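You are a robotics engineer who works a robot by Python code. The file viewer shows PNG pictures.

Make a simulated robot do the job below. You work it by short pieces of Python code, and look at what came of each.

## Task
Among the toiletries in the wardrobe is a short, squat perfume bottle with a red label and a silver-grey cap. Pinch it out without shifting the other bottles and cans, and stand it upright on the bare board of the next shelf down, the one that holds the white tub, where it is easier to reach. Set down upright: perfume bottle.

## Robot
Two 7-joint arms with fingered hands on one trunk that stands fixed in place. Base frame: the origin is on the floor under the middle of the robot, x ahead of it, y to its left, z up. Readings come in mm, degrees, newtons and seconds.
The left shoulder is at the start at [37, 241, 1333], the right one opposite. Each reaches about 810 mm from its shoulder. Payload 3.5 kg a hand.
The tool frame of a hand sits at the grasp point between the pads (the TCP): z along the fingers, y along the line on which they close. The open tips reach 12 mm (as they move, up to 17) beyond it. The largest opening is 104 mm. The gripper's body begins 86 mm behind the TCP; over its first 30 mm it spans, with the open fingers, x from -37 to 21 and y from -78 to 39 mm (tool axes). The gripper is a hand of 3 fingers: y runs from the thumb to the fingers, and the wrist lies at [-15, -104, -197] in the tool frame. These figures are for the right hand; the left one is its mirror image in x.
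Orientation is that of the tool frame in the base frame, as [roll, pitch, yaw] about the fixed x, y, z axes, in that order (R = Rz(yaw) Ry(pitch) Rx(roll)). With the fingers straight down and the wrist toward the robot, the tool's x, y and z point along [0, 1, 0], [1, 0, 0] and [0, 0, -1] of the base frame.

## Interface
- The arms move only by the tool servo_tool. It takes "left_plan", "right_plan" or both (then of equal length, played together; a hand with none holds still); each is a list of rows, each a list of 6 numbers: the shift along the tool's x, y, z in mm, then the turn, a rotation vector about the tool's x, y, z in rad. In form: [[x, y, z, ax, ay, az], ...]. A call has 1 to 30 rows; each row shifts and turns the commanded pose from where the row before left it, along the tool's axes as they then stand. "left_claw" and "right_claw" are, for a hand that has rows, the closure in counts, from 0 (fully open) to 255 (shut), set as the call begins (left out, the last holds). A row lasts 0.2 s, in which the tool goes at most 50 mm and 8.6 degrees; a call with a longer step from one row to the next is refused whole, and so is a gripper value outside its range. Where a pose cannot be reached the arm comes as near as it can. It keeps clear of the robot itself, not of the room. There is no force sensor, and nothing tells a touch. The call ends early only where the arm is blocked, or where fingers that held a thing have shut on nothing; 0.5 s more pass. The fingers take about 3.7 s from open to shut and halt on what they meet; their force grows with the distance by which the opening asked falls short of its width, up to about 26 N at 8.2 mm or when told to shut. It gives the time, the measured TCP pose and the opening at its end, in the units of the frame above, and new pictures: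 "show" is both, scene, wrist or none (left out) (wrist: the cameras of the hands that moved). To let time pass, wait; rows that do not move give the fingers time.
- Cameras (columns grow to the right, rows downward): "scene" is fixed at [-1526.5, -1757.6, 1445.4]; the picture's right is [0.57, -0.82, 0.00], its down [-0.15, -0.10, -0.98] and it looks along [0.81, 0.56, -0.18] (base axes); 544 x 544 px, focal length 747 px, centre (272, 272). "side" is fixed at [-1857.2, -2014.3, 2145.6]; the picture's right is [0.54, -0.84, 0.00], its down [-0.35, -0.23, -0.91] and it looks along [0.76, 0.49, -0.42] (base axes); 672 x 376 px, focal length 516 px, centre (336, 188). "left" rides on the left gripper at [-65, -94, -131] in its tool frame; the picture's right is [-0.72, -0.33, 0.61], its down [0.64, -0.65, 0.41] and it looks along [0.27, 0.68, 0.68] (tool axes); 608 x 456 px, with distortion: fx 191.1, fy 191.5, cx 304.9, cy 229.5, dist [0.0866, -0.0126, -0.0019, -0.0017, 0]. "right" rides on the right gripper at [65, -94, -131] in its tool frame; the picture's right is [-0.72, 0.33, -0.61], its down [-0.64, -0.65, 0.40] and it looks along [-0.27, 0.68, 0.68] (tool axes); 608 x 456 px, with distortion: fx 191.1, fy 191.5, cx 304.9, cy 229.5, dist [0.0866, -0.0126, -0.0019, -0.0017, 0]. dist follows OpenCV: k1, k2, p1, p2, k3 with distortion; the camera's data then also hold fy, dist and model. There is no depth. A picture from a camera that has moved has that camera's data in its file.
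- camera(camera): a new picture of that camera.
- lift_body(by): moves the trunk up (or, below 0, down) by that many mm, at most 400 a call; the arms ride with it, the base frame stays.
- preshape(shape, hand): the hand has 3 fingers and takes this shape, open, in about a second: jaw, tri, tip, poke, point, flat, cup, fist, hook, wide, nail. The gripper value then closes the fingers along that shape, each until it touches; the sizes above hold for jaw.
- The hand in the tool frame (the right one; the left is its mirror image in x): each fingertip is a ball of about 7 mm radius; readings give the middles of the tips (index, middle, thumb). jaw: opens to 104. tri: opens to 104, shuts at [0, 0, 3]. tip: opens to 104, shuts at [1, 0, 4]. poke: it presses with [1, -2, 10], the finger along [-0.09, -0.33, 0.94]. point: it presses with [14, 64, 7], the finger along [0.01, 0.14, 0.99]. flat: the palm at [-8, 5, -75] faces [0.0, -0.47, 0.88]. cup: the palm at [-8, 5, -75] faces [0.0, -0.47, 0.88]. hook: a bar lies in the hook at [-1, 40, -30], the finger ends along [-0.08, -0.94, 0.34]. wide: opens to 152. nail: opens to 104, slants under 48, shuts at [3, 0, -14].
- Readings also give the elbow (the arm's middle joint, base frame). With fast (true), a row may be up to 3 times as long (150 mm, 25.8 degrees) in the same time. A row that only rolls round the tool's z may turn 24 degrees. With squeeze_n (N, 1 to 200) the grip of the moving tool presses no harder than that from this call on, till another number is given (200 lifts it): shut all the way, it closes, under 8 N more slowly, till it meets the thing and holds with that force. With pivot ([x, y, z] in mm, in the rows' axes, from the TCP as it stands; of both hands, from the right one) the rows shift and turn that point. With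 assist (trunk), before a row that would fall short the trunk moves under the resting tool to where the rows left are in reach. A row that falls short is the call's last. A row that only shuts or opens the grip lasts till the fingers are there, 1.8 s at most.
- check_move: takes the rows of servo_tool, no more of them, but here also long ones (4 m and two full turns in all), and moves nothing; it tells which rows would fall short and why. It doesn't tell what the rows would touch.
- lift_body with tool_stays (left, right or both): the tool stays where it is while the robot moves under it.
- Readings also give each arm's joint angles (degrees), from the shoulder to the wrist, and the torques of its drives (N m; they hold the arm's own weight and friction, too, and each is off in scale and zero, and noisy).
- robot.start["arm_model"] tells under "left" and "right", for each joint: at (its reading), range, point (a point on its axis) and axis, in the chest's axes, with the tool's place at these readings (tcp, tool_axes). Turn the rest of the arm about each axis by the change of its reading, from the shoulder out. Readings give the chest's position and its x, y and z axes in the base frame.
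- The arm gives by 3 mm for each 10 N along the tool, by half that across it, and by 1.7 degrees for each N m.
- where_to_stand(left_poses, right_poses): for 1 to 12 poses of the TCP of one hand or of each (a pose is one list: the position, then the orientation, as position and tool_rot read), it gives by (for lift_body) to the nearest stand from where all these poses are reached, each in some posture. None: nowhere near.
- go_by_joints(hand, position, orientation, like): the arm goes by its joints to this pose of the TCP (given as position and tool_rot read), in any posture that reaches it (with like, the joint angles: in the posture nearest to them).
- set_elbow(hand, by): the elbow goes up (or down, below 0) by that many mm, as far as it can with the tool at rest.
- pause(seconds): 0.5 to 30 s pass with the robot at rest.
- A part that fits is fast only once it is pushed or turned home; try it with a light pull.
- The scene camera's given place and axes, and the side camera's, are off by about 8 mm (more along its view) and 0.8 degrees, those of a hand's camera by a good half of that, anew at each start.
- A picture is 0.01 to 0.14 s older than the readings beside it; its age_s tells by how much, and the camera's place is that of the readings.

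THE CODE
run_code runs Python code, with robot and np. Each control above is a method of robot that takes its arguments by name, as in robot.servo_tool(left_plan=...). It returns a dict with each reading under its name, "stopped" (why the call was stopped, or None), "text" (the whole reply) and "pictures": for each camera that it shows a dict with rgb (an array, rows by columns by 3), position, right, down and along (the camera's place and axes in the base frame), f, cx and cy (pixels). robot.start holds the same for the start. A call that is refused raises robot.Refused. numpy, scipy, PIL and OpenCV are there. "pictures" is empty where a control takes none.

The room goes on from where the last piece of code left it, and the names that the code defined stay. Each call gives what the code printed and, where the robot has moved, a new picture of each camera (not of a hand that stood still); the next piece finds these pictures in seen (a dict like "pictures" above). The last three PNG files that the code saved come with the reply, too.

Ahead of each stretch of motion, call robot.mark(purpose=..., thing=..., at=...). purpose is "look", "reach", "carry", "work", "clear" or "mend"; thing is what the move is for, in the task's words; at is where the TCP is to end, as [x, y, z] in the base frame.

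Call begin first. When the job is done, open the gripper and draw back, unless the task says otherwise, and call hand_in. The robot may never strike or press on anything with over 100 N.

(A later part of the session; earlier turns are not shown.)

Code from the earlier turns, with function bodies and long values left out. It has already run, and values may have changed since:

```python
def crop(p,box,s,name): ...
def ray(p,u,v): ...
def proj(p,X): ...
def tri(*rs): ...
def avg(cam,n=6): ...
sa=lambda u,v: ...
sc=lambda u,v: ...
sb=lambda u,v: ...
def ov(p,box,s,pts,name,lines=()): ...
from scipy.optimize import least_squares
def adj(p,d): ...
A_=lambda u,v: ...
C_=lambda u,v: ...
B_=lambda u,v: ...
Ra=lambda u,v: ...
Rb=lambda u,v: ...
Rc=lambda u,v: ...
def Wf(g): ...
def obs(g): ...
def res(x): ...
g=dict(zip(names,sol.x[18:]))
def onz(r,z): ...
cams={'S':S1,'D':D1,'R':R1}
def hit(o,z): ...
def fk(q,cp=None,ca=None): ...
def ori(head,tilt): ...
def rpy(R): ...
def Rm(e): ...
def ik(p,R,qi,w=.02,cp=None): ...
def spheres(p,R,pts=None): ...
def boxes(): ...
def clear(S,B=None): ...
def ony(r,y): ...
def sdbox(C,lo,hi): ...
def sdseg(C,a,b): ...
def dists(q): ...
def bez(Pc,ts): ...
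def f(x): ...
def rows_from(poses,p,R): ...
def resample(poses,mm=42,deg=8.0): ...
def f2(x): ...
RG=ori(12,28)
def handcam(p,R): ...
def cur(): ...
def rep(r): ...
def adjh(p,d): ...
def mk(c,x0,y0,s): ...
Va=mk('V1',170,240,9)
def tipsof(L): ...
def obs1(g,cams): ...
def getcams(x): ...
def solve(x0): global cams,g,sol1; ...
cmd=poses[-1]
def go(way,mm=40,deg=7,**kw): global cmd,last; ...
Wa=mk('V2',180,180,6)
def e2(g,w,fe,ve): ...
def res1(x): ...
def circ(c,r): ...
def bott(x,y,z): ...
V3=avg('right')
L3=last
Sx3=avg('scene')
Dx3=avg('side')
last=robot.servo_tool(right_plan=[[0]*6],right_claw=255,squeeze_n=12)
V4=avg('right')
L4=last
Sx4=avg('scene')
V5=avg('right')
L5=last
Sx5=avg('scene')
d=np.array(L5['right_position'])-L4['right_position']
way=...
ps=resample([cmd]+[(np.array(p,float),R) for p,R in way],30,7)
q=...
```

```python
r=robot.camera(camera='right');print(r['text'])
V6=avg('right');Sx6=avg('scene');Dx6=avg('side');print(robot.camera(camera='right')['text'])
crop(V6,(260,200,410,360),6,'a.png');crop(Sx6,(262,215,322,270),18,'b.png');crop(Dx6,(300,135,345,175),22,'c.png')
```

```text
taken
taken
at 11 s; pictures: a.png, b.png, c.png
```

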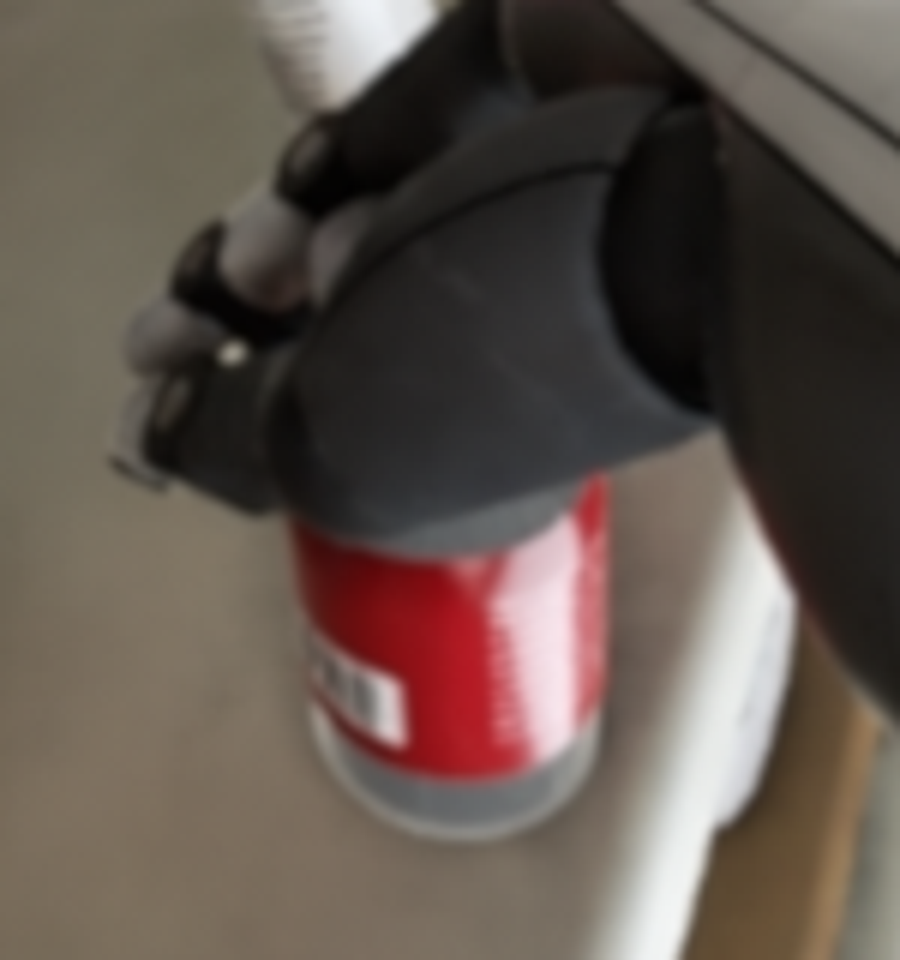

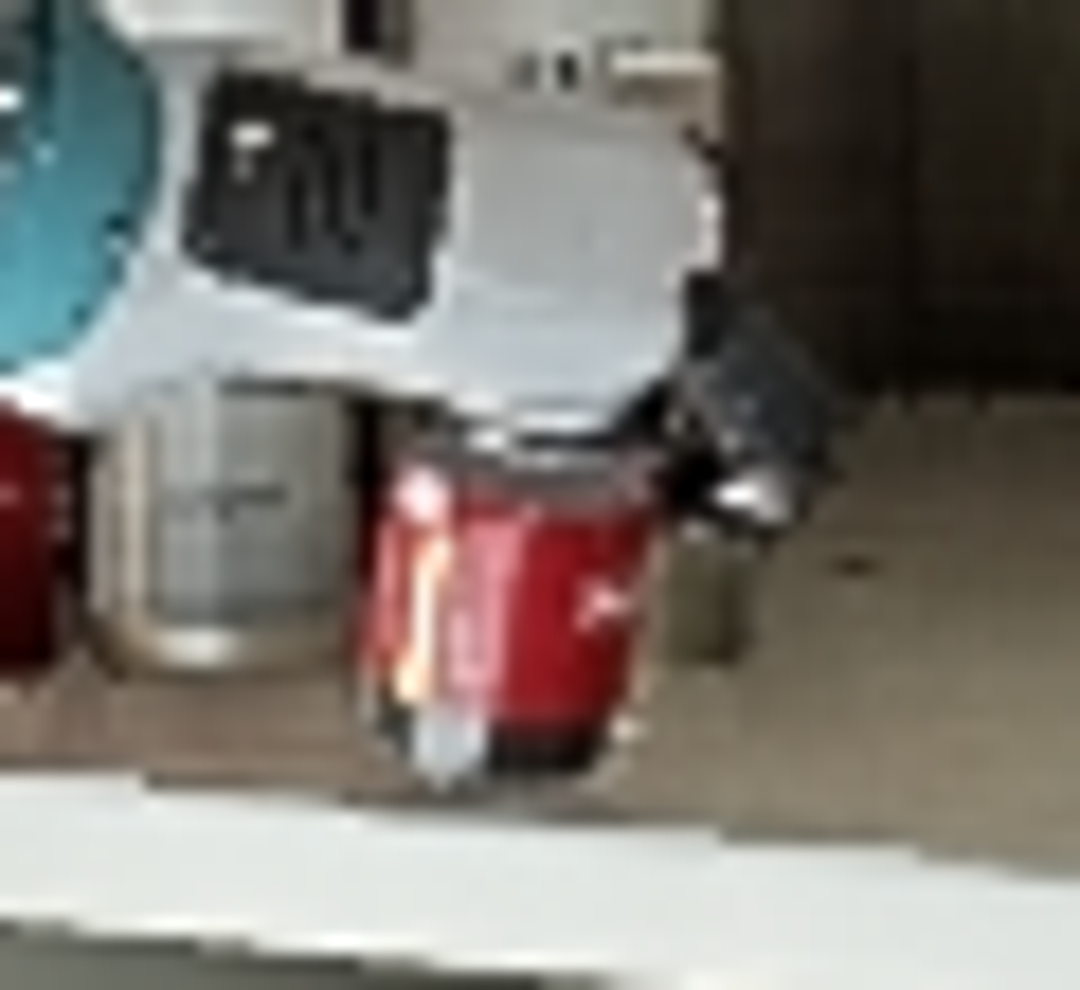

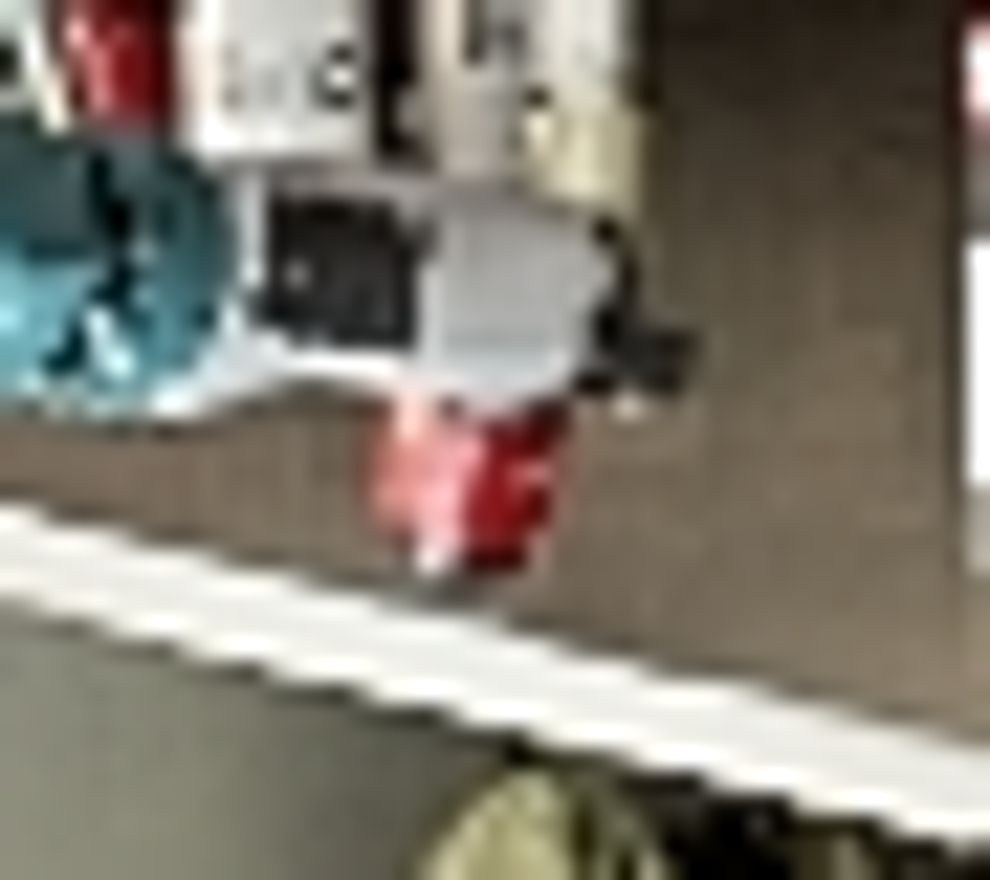

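```python
def frame(n):
    n=n/np.linalg.norm(n);a=np.cross([0,1,0],n);a/=np.linalg.norm(a);return n,a,np.cross(n,a)
def ring(b,n,h,r,N=180):
    n,a,c=frame(n);t=np.linspace(0,2*np.pi,N);return b+n*h+r*(np.outer(np.cos(t),a)+np.outer(np.sin(t),c))
def dring(o,b,n,h,r):
    U=proj(cams[o[0]],ring(b,n,h,r));A=U[:-1];D=np.diff(U,axis=0);p=np.array(o[1:]);t=np.clip(((p-A)*D).sum(1)/(D*D).sum(1),0,1);return np.linalg.norm(A+t[:,None]*D-p,axis=1).min()
def dsil(o,b,n,r):
    oo,d=ray(cams[o[0]],*o[1:]);m=np.cross(d,n);m/=np.linalg.norm(m);return (abs((b-oo)@m)-r)/np.linalg.norm(b-oo)*cams[o[0]]['f']
up=np.array([0,0,1.]);b0=np.array([g['px'],g['py'],g['z2']])
def fd(x):
    r,h0,h1,h2,hc=x
    return [dring(o,b0,up,h0,r-1) for o in(Va(490,697),Va(590,650),Va(660,540))]+[dring(o,b0,up,h1,r) for o in(Va(450,655),Va(550,612),Va(630,510),Wa(430,755),Wa(520,710))]+[dring(o,b0,up,h2,r) for o in(Va(320,525),Va(420,462),Va(500,365),Wa(340,632),Wa(430,580))]+[dsil(o,b0,up,r) for o in(Va(340,595),Va(575,385),Wa(340,690),Wa(535,545))]+[dring(o,b0,up,hc,14.5) for o in(Va(360,410),Wa(360,545))]
dm=least_squares(fd,[21,0,10,46,60]);print(dm.x,dm.fun);BR,H0,H1,H2,HCp=dm.x
cams['V6']=adjh(V6,sol1.x[12:18]);Ua=mk('V6',260,200,6);Sj=mk('S',262,215,18);Dj=mk('D',300,135,22)
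def fp(x):
    b=x[:3];n=np.r_[x[3:],1];n/=np.linalg.norm(n)
    return ([dring(Ua(*o),b,n,H0,BR-1) for o in((325,775),(380,822),(460,840),(540,820),(592,760))]+[dring(Ua(*o),b,n,H1,BR) for o in((350,738),(420,776),(480,783),(560,757),(597,715))]
     +[dring(Ua(*o),b,n,H2,BR) for o in((320,537),(400,557),(480,555),(550,525),(590,485))]+[dsil(Ua(*o),b,n,BR) for o in((290,520),(312,730),(610,490),(604,690))]
     +[1.5*dsil(Sj(*o),b,n,BR) for o in((392,470),(358,700),(668,490),(632,740))]+[dring(Sj(540,510),b,n,H2,BR),dring(Sj(540,728),b,n,H1,BR),dring(Sj(490,790),b,n,H0,BR-1)]+[dsil(Dj(*o),b,n,BR) for o in((385,410),(368,490),(570,420),(535,550))])
p5,R5=cur()
for ini in([230,-575,1110,0,-.2],[235,-570,1112,-.2,-.4],[225,-585,1106,.15,0]):
    s=least_squares(fp,ini,x_scale=[1,1,1,.02,.02]);b=s.x[:3];n=np.r_[s.x[3:],1];n/=np.linalg.norm(n)
    print(b,n.round(2).tolist(),np.degrees(np.arccos(n[2])),s.cost,'lowest',ring(b,n,0,BR-1)[:,2].min(),'tool: base',R5.T@(b-p5),'neck',R5.T@(b+57*n-p5),'top',R5.T@(b+80*n-p5))
def bl(b,n):
    L=[]
    for h,r in((H0,BR-1),(H1,BR),(H2,BR),(HCp,14.5),(80,14.5)):X=ring(b,n,h,r,25);L+=list(zip(X,X[1:]))
    return L
ov(cams['V6'],(260,200,410,360),6,[],'a.png',bl(b,n));ov(adj(Sx6,sol1.x[:6]),(262,215,322,270),18,[],'b.png',bl(b,n))
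```

```text
[21.4  2.4 14.6 51.6 61.2] [ 0.3  0.1  0.2  1.1  0.   0.8  0.3  0.   0.2  0.5  0.1  0.4  0.  -0.5  0.5  0.  -0.1  0.2  0.1]
[ 223.9 -564.3 1107.1] [-0.08, -0.28, 0.96] 16.680530038339086 6.7333343716206375 lowest 1101.2297724814891 tool: base [-58.9 -19.8  -1.7] neck [-14.4  -5.3 -34.1] top [  3.6   0.5 -47.2]
[ 223.9 -564.3 1107.1] [-0.08, -0.28, 0.96] 16.680530475066377 6.73333437162124 lowest 1101.229773617942 tool: base [-58.9 -19.8  -1.7] neck [-14.4  -5.3 -34.1] top [  3.6   0.5 -47.2]
[ 223.9 -564.3 1107.1] [-0.08, -0.28, 0.96] 16.680529844246024 6.7333343716212335 lowest 1101.229772870247 tool: base [-58.9 -19.8  -1.7] neck [-14.4  -5.3 -34.1] top [  3.6   0.5 -47.2]
at 11 s; pictures: a.png, b.png
```

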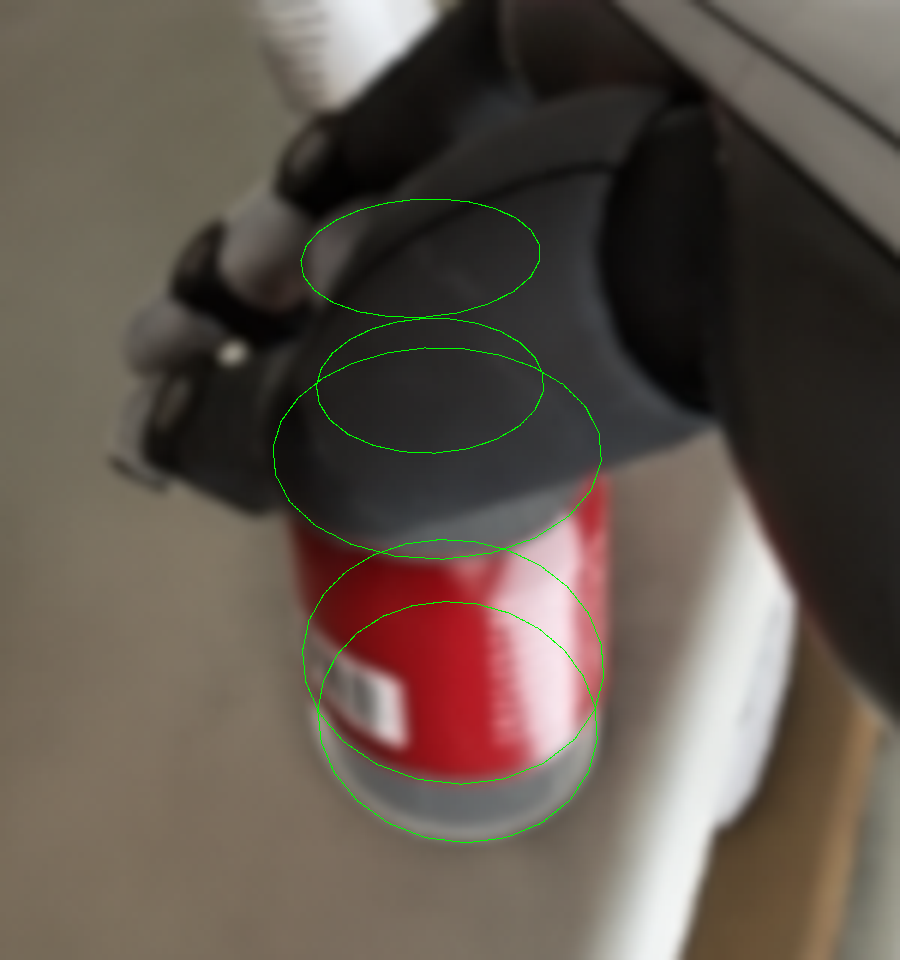

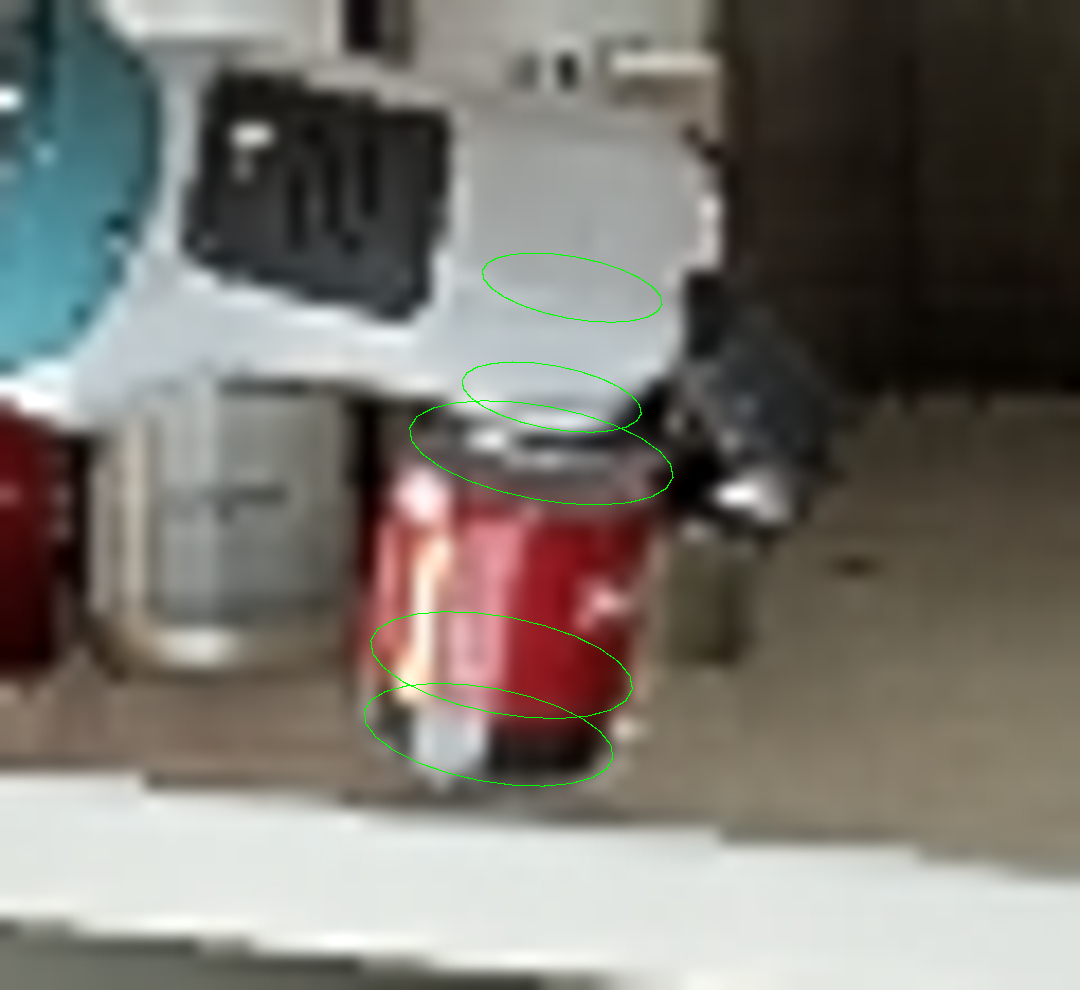

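```python
cmd=cur()
tgt=cmd[0]+cmd[1]@[0,-19,0]
robot.mark(purpose='mend',thing='perfume bottle',at=tgt.tolist())
go([(tgt,cmd[1])],mm=1.4,right_claw=65)
V7=avg('right');L7=last;Sx7=avg('scene');Dx7=avg('side')
crop(V7,(240,190,410,360),6,'a.png');crop(Sx7,(262,215,322,270),18,'b.png');crop(Dx7,(300,135,345,175),22,'c.png')
```

```text
{'stopped': None, 'time_s': 14.3, 'right_position': [252.3, -556.4, 1159.3], 'right_tool_rot': [179.8, -62.1, 12.1], 'right_grip_width': 76.3, 'right_shape': 'jaw', 'right_fingertips': [[5.9, 46.1, 4.7], [-10.0, 45.9, 4.1], [0.5, -45.8, 3.2]], 'right_joint angles': [-10.3, 7.4, 81.2, 136.4, 55.2, -78.1, 49.6], 'right_joint torques': [-0.76, 6.91, 2.15, 2.97, 0.5, 0.59, 0.04], 'right_elbow': [-24.8, -307.0, 1044.5], 'chest position': [18.0, 0.5, 1333.4], 'chest axes': [[0.9988, 0.0, -0.0482], [0.0, 1.0, -0.0001], [0.0482, 0.0001, 0.9988]]}
at 14 s; pictures: scene, right, side, a.png, b.png, c.png
```

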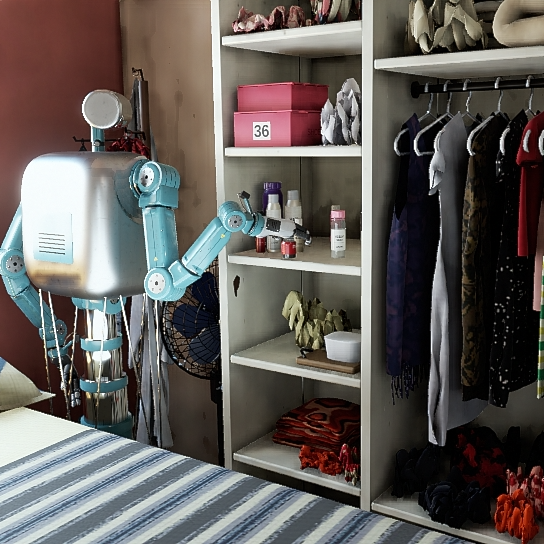

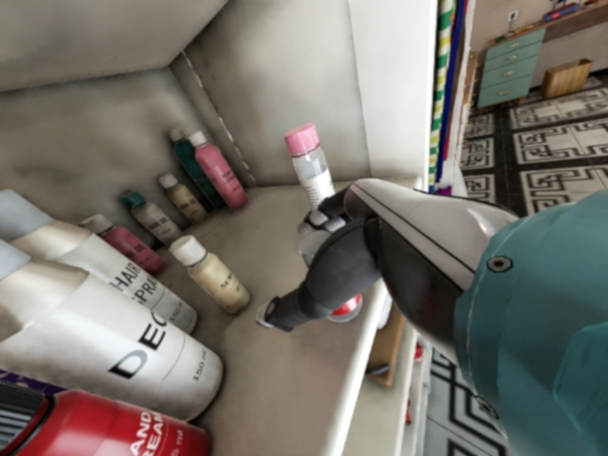

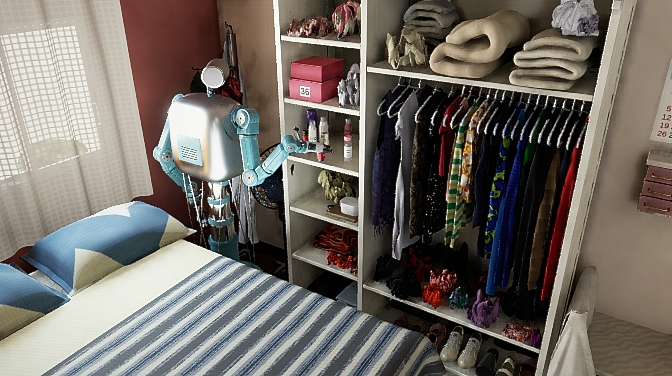

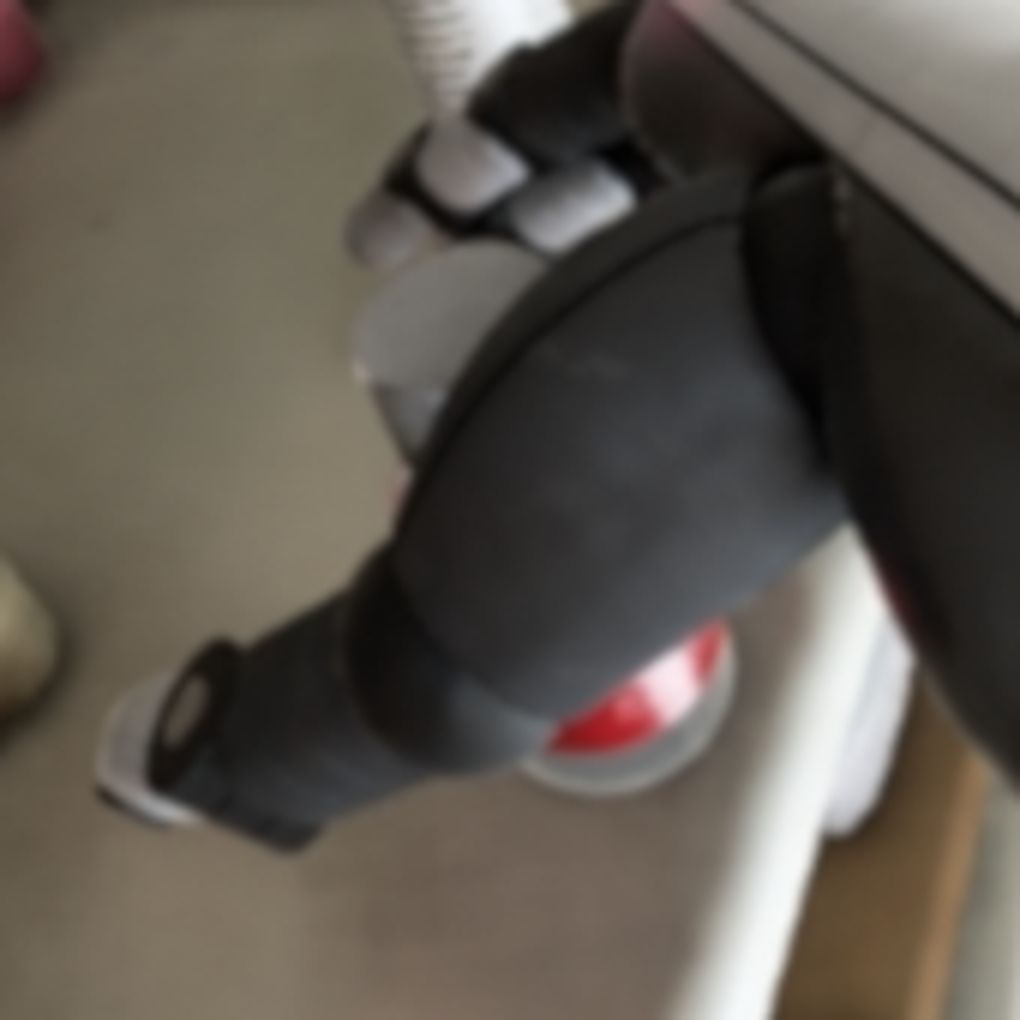

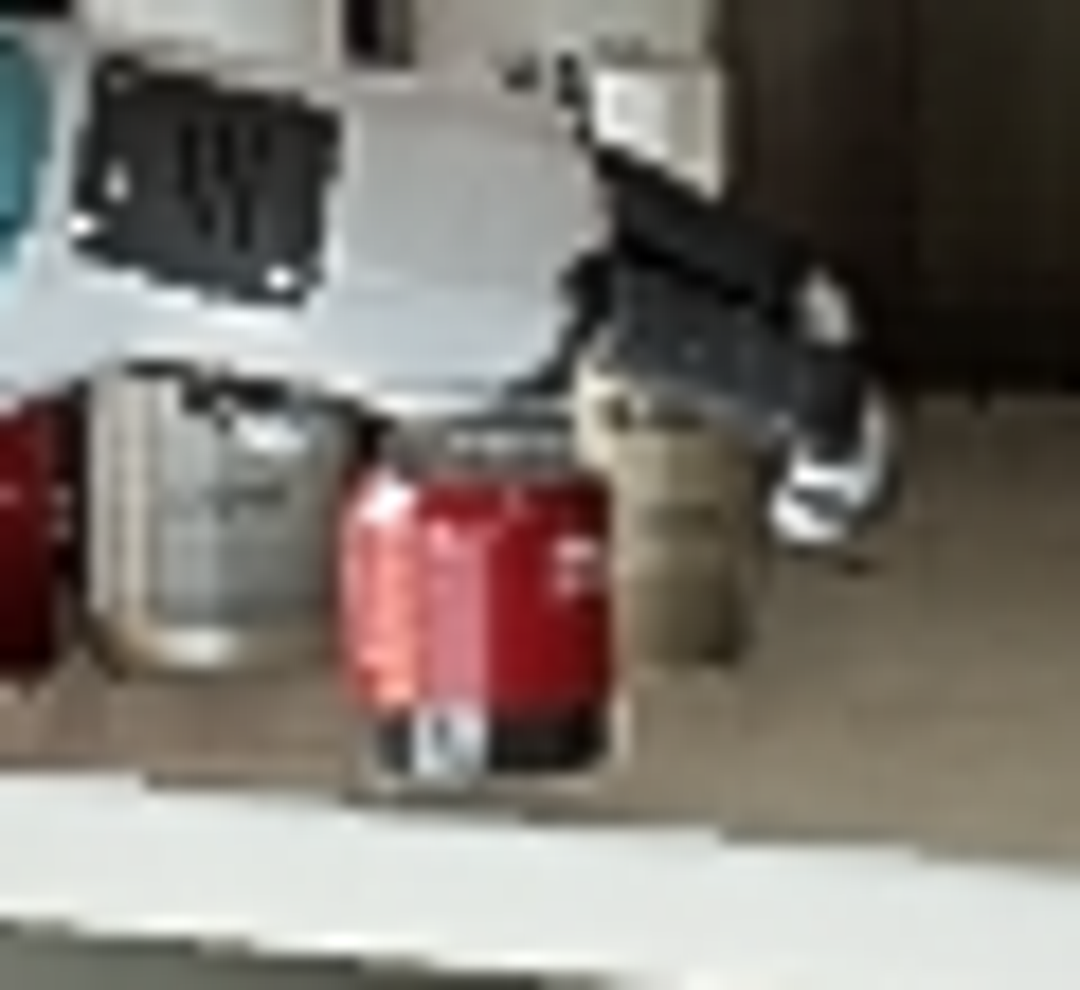

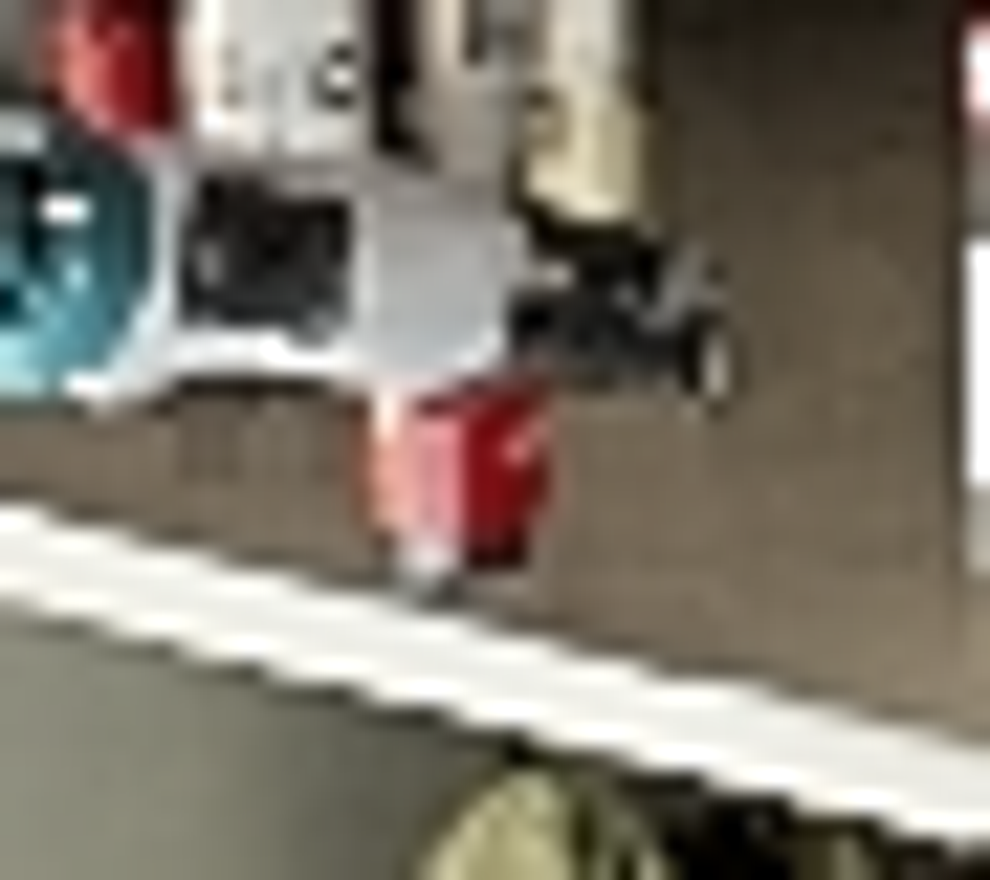

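```python
cams['V7']=adjh(V7,sol1.x[12:18]);Ub=mk('V7',240,190,6)
def fq(x):
    b=x[:3];n=np.r_[x[3:],1];n/=np.linalg.norm(n)
    return ([dring(Ub(*o),b,n,H0,BR-1) for o in((530,772),(600,797),(680,772),(735,700))]+[dring(Ub(*o),b,n,H1,BR) for o in((580,755),(650,738),(715,675))]+[dring(Ub(*o),b,n,80,14.5) for o in((357,345),(400,278),(480,242),(535,255),(410,390))]
     +[1.5*dsil(Sj(*o),b,n,BR) for o in((342,540),(345,690),(622,540),(626,720))]+[dring(Sj(500,485),b,n,H2,BR),dring(Sj(520,712),b,n,H1,BR),dring(Sj(490,785),b,n,H0,BR-1)]+[dsil(Dj(*o),b,n,BR) for o in((365,470),(548,470))]+list(x[3:]*wt))
for wt in(0,500):
    s=least_squares(fq,[224,-562,1103,0,0],x_scale=[1,1,1,.02,.02]);print(s.x.round(3).tolist(),s.cost,s.fun)
B7=s.x[:3]
ov(cams['V7'],(240,190,410,360),6,tipsof(L7),'a.png',bl(B7,up))
for head,tilt in((12,45),(20,50),(20,55),(25,60)):
    R=ori(head,tilt);way=[([224,-562,1140],R),([215,-564,1165],R),([138,-575,1160],R),([135,-550,990],R),([170,-520,870],R),([265,-497,845],R),([268,-495,820],R)]
    way=[(np.array(p,float),R) for p,R in way]
    print(head,tilt,robot.check_move(right_plan=rows_from(way,*cmd))['text'].split('\n')[0])
    q=np.array(last['right_joint angles'])
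    for p,R in way:
        q,e=ik(p,R,q);print('   ',p,q,round(e,1),fk(q)[2][3],clear(spheres(p,R,fk(q)[2])[6:]))
```

```text
[223.798, -563.129, 1102.777, 0.033, -0.04] 2.180467170872287 [ 0.1  0.1  0.3  0.2  0.   0.1  0.   0.1  0.1  0.7  0.7  0.2  1.2  0.5 -0.   0.9  0.6  0.4  0.3  0.3 -0.1  0.  -0. ]
[223.752, -563.867, 1104.363, 0.0, -0.001] 6.220524177095808 [ 0.9  1.1  0.4  0.3  0.3  0.1  0.2  0.1  0.3  0.8  0.7  2.   0.5  0.4  0.7  0.8  1.1  1.   0.8  0.2  0.   0.  -0.4]
12 45 every row is in reach
    [ 224. -562. 1140.] [-17.4  13.7  80.5 138.7  49.2 -87.5  50.8] 0.0 [ -56.5 -338.9 1062.2] (69, 'z2', 0)
    [ 215. -564. 1165.] [-18.2  17.8  84.6 139.4  52.9 -91.7  53.5] 0.0 [ -59.3 -359.4 1071.7] (81, 'z3', 5)
    [ 138. -575. 1160.] [-22.6  12.7 100.1 135.   66.  -92.5  42.2] 0.0 [ -90.1 -334.  1074.6] (122, 'Lpanel', 8)
    [ 135. -550.  990.] [-15.1 -11.2  90.5 122.9  59.9 -72.   11.3] 0.0 [ -54.5 -209.6 1045.7] (100, 'z2', 1)
    [ 170. -520.  870.] [ -8.3 -18.2  84.7 106.   59.3 -56.4  -8.9] 0.0 [ -16.1 -173.  1042.2] (92, 'Lpanel', 5)
    [ 265. -497.  845.] [  2.7 -20.8  78.9 102.5  46.4 -48.5  -8.5] 0.0 [  43.1 -159.5 1040.6] (30, 'Lpanel', 5)
    [ 268. -495.  820.] [  2.7 -19.7  78.4  96.3  49.8 -44.7 -13.2] 0.0 [  43.3 -165.1 1039.1] (28, 'Lpanel', 5)
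20 50 every row is in reach
    [ 224. -562. 1140.] [-20.5  19.1  80.9 134.9  55.  -89.7  45.8] 0.0 [ -66.7 -365.6 1077.5] (73, 'z2', 0)
    [ 215. -564. 1165.] [-21.3  22.9  85.1 135.3  58.7 -93.5  48.1] 0.0 [ -68.4 -383.6 1087.9] (77, 'z3', 5)
    [ 138. -575. 1160.] [-25.3  17.3  99.7 131.1  69.8 -95.6  36.5] 0.0 [ -97.6 -356.8 1088.1] (122, 'Lpanel', 8)
    [ 135. -550.  990.] [-18.1  -6.5  88.4 121.3  61.  -76.3   7.8] 0.0 [ -69.4 -234.3 1049.4] (91, 'z2', 1)
    [ 170. -520.  870.] [-11.3 -14.3  81.5 105.9  57.5 -60.7 -10.4] 0.0 [ -30.4 -193.  1041.2] (89, 'z2', 5)
    [ 265. -497.  845.] [ -0.3 -16.8  74.9 102.7  43.6 -53.6  -8.7] 0.0 [  29.6 -179.5 1035.9] (36, 'Lpanel', 5)
    [ 268. -495.  820.] [ -0.  -16.   74.6  96.8  46.1 -49.6 -12.8] 0.0 [  31.2 -183.6 1035. ] (34, 'Lpanel', 5)
20 55 every row is in reach
    [ 224. -562. 1140.] [-21.6  22.1  79.1 136.   51.9 -92.8  47.4] 0.0 [ -68.1 -379.6 1085.5] (75, 'z2', 0)
    [ 215. -564. 1165.] [-22.1  25.8  83.5 136.3  55.8 -96.8  49.3] 0.0 [ -68.  -397.1 1096.2] (71, 'z3', 5)
    [ 138. -575. 1160.] [-25.8  19.4  98.6 132.9  66.3 -98.4  37.1] 0.0 [ -97.5 -366.9 1093.1] (121, 'z3', 5)
    [ 135. -550.  990.] [-19.4  -6.2  86.  124.3  55.7 -76.4  10.1] 0.0 [ -74.6 -236.2 1051.4] (84, 'z2', 1)
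    [ 170. -520.  870.] [-12.8 -14.7  78.  109.2  50.9 -59.   -6.4] 0.0 [ -36.6 -190.6 1043.2] (79, 'z2', 5)
    [ 265. -497.  845.] [ -1.1 -17.1  71.7 105.4  35.7 -52.8  -4. ] 0.0 [  27.1 -177.6 1036.4] (32, 'Lpanel', 5)
    [ 268. -495.  820.] [ -0.9 -16.4  71.2  99.7  37.8 -48.4  -7.3] 0.0 [  28.1 -180.9 1035.6] (30, 'Lpanel', 5)
25 60 every row is in reach
    [ 224. -562. 1140.] [-23.5  26.   78.5 134.3  53.8 -94.6  44.2] 0.0 [ -71.5 -397.5 1098. ] (78, 'z2', 0)
    [ 215. -564. 1165.] [-23.9  29.5  83.  134.5  57.6 -98.6  45.7] 0.0 [ -70.4 -413.4 1108.9] (68, 'z3', 5)
    [ 138. -575. 1160.] [ -27.4   22.5   97.7  131.6   66.9 -100.6   33.4] 0.0 [-100.1 -381.7 1103.1] (116, 'z3', 5)
    [ 135. -550.  990.] [-21.7  -3.4  83.7 124.5  54.6 -78.3   8.1] 0.0 [ -84.4 -250.8 1055.6] (75, 'z2', 1)
    [ 170. -520.  870.] [-15.1 -12.5  74.7 110.3  47.9 -60.6  -6.7] 0.0 [ -46.8 -202.  1044.2] (74, 'z2', 5)
    [ 265. -497.  845.] [ -3.1 -14.6  67.9 106.2  32.1 -55.3  -3.5] 0.0 [  18.2 -189.9 1034.5] (31, 'Lpanel', 5)
    [ 268. -495.  820.] [ -2.8 -14.1  67.4 100.6  33.6 -50.8  -6.4] 0.0 [  19.9 -192.1 1034. ] (29, 'Lpanel', 5)
at 14 s; pictures: scene, side, a.png
```

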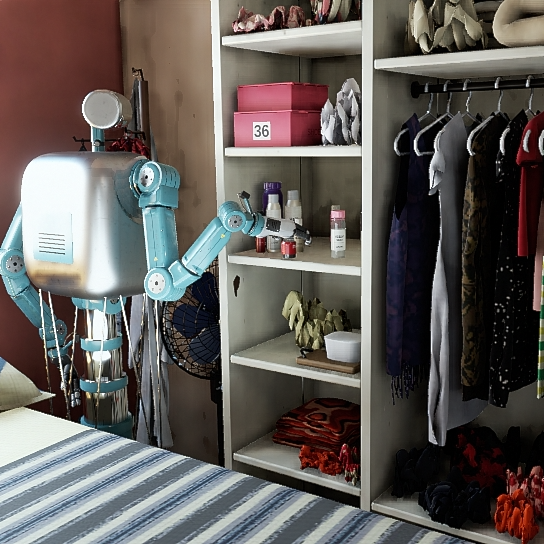

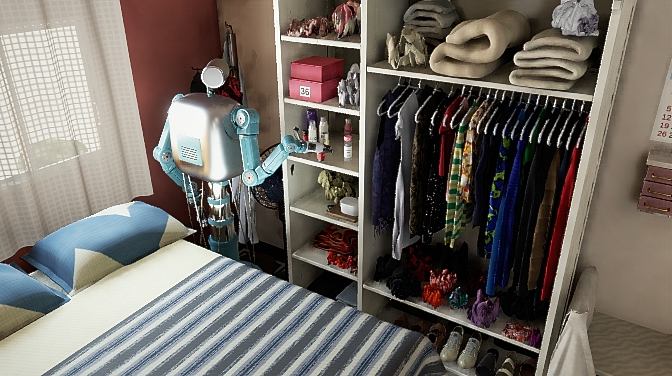

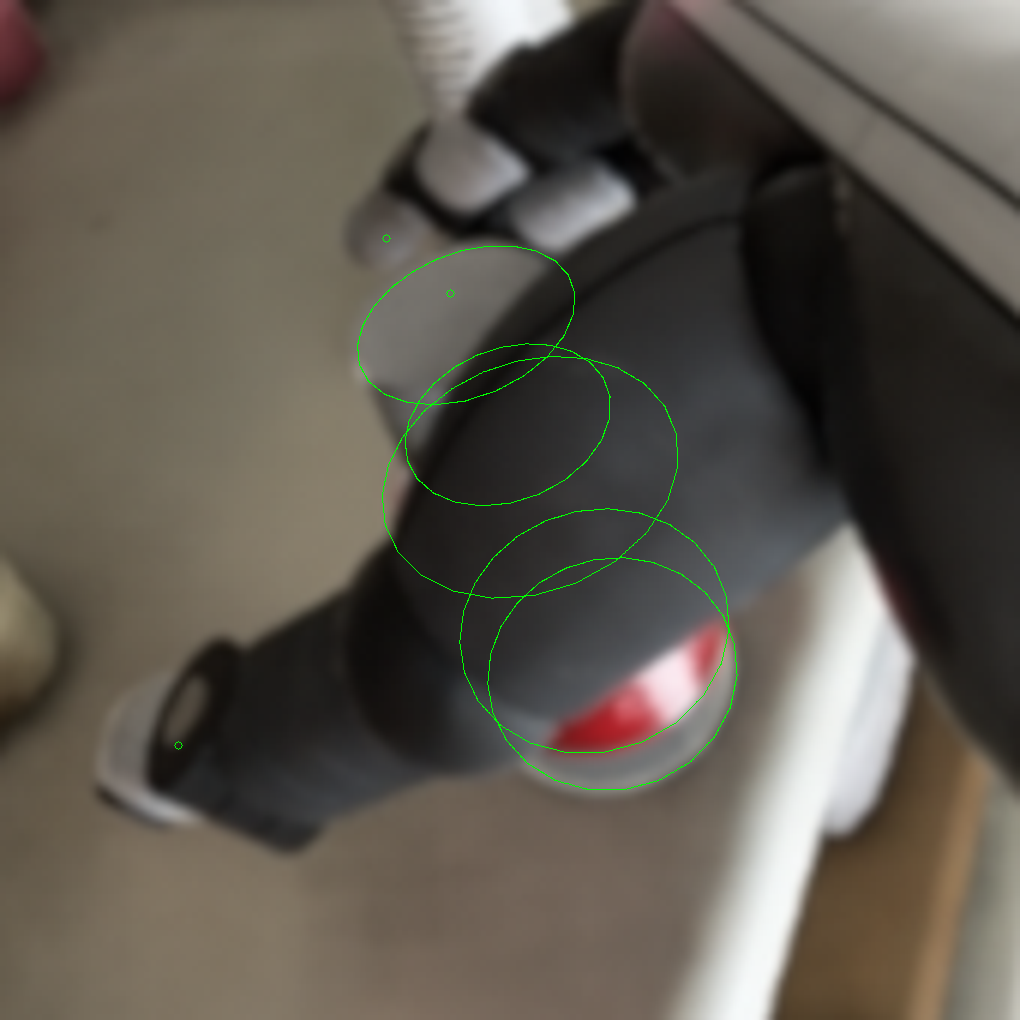

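```python
RG=ori(20,50);cmd=cur()
robot.mark(purpose='mend',thing='perfume bottle',at=[221,-564,1142])
go([([221,-564.5,1142],RG)],mm=6,deg=3.2)
V8=avg('right');L8=last;Sx8=avg('scene');Dx8=avg('side');cams['V8']=adjh(V8,sol1.x[12:18])
ov(cams['V8'],(230,180,400,350),6,tipsof(L8),'a.png',bl(B7,up));ov(adj(Sx8,sol1.x[:6]),(255,210,315,270),16,tipsof(L8),'b.png');crop(Dx8,(300,135,345,175),22,'c.png')
```

```text
{'stopped': None, 'time_s': 16.4, 'right_position': [221.8, -567.4, 1140.8], 'right_tool_rot': [-179.8, -39.9, 20.2], 'right_grip_width': 76.3, 'right_shape': 'jaw', 'right_fingertips': [[5.9, 46.1, 4.7], [-10.0, 45.9, 4.1], [0.5, -45.8, 3.2]], 'right_joint angles': [-21.0, 20.1, 81.3, 133.6, 55.8, -89.4, 45.5], 'right_joint torques': [-1.89, 9.27, 3.45, 2.08, 0.25, 0.54, 0.07], 'right_elbow': [-70.3, -370.2, 1080.6], 'chest position': [18.1, 0.5, 1333.4], 'chest axes': [[0.9988, 0.0, -0.0482], [0.0, 1.0, -0.0001], [0.0482, 0.0001, 0.9988]]}
at 16 s; pictures: scene, right, side, a.png, b.png, c.png
```

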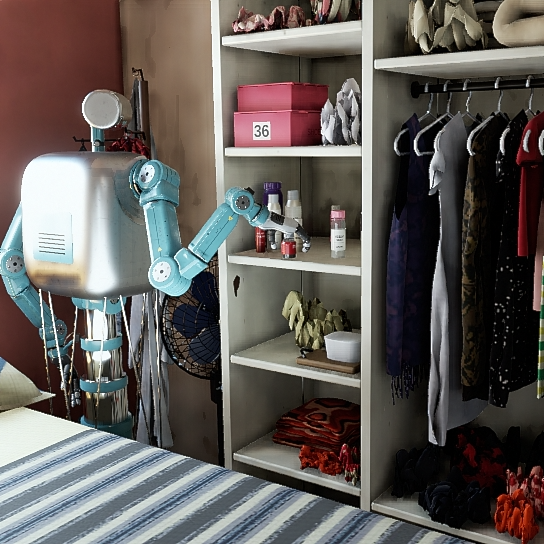

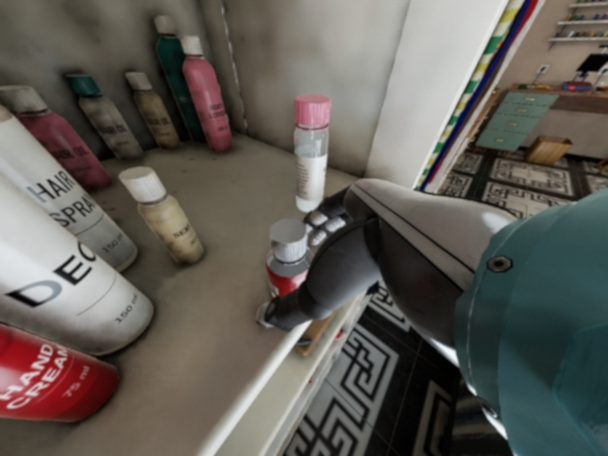

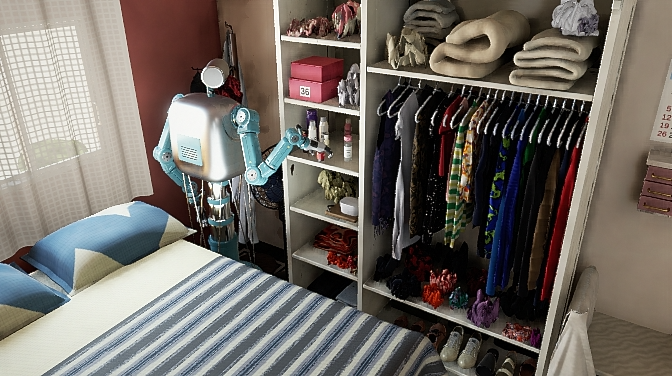

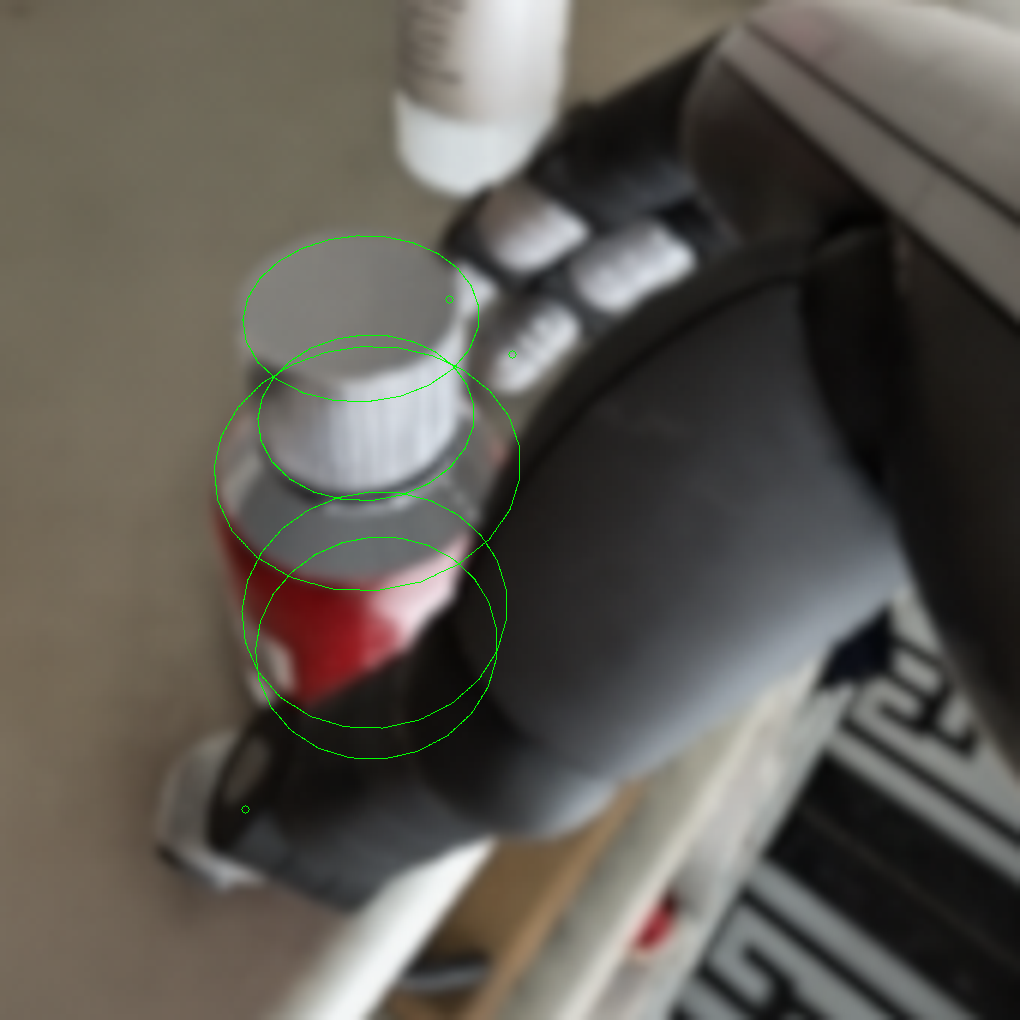

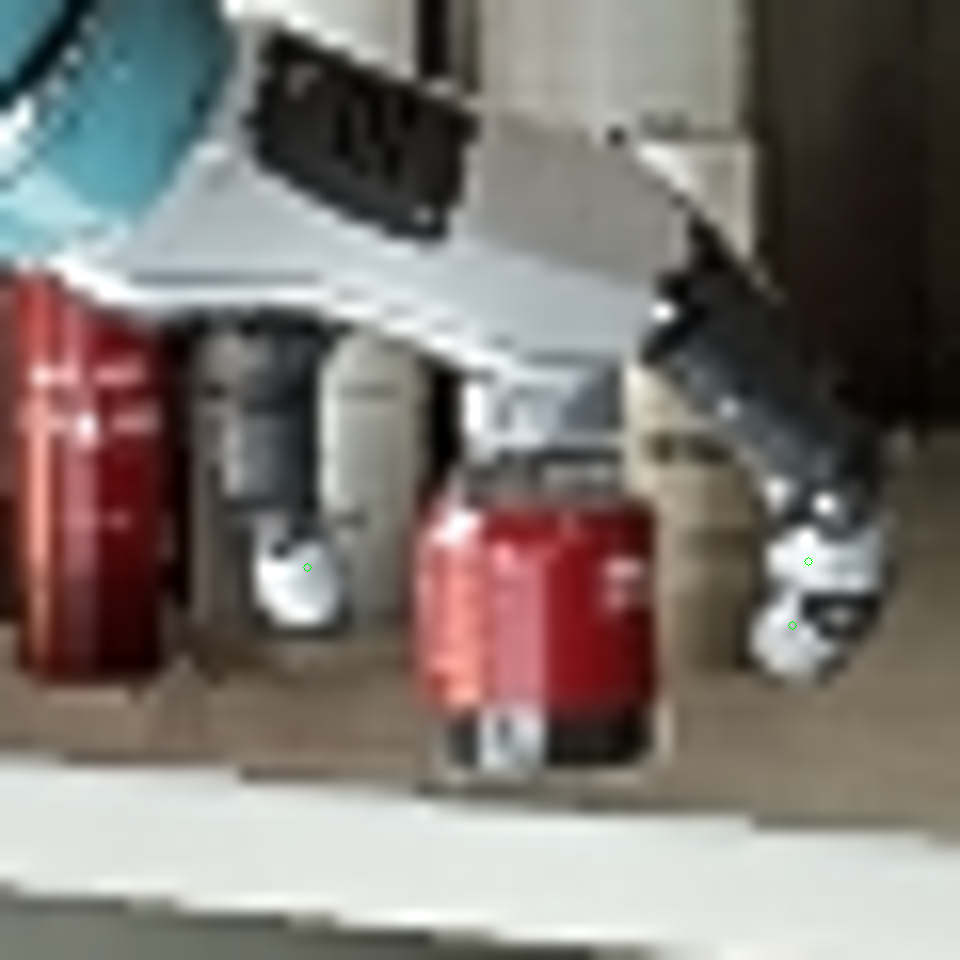

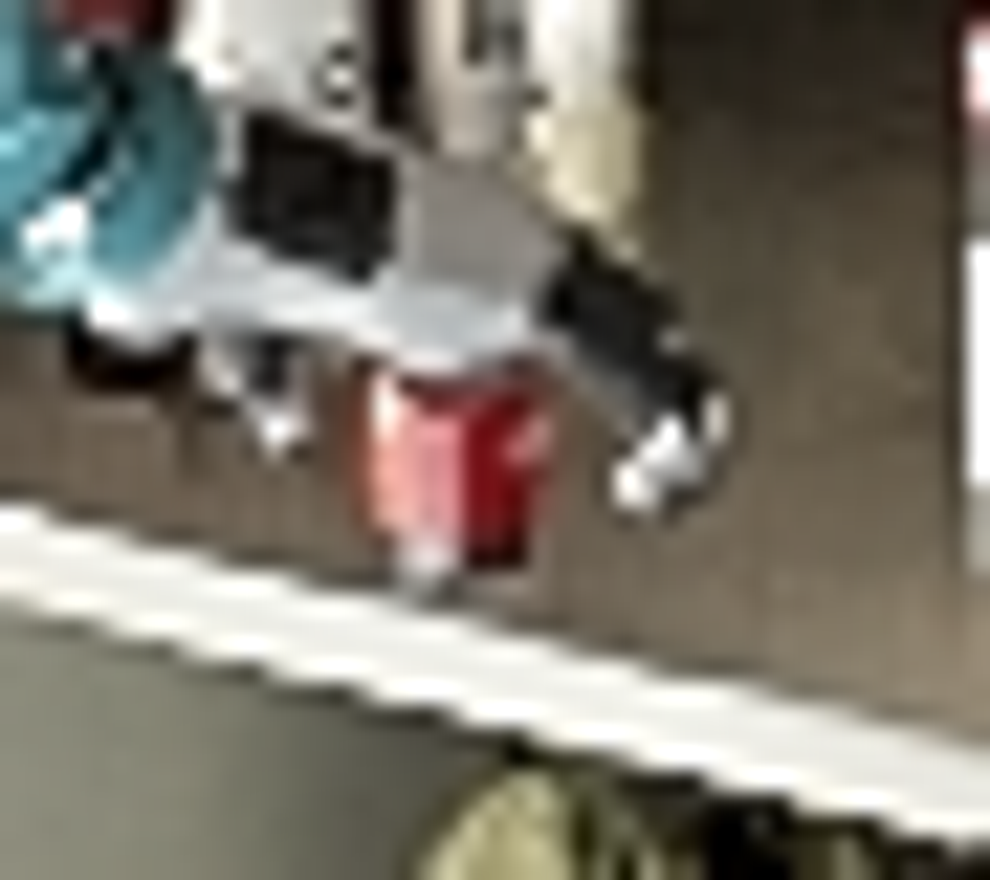

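```python
robot.mark(purpose='mend',thing='perfume bottle',at=[221,-566,1141])
last=robot.servo_tool(right_plan=[[0]*6]*2,right_claw=255,squeeze_n=8);rep(last)
V9=avg('right');L9=last;Sx9=avg('scene');cams['V9']=adjh(V9,sol1.x[12:18])
ov(cams['V9'],(230,180,400,350),6,tipsof(L9),'a.png',bl(B7,up));ov(adj(Sx9,sol1.x[:6]),(255,210,315,270),16,tipsof(L9),'b.png')
```

```text
{'stopped': None, 'time_s': 18.7, 'right_position': [221.7, -567.5, 1140.8], 'right_tool_rot': [-179.9, -40.0, 20.1], 'right_grip_width': 36.4, 'right_shape': 'jaw', 'right_fingertips': [[5.8, 24.2, 3.3], [-11.1, 23.7, 3.4], [-0.2, -27.7, 2.5]], 'right_joint angles': [-21.0, 19.9, 81.3, 133.7, 55.7, -89.3, 45.5], 'right_joint torques': [-1.42, 9.15, 3.46, 2.41, 0.23, 0.61, 0.01], 'right_elbow': [-69.4, -370.7, 1082.0], 'chest position': [18.1, 0.4, 1333.4], 'chest axes': [[0.9988, 0.0, -0.0482], [0.0, 1.0, 0.0], [0.0482, 0.0, 0.9988]]}
at 19 s; pictures: scene, right, side, a.png, b.png
```

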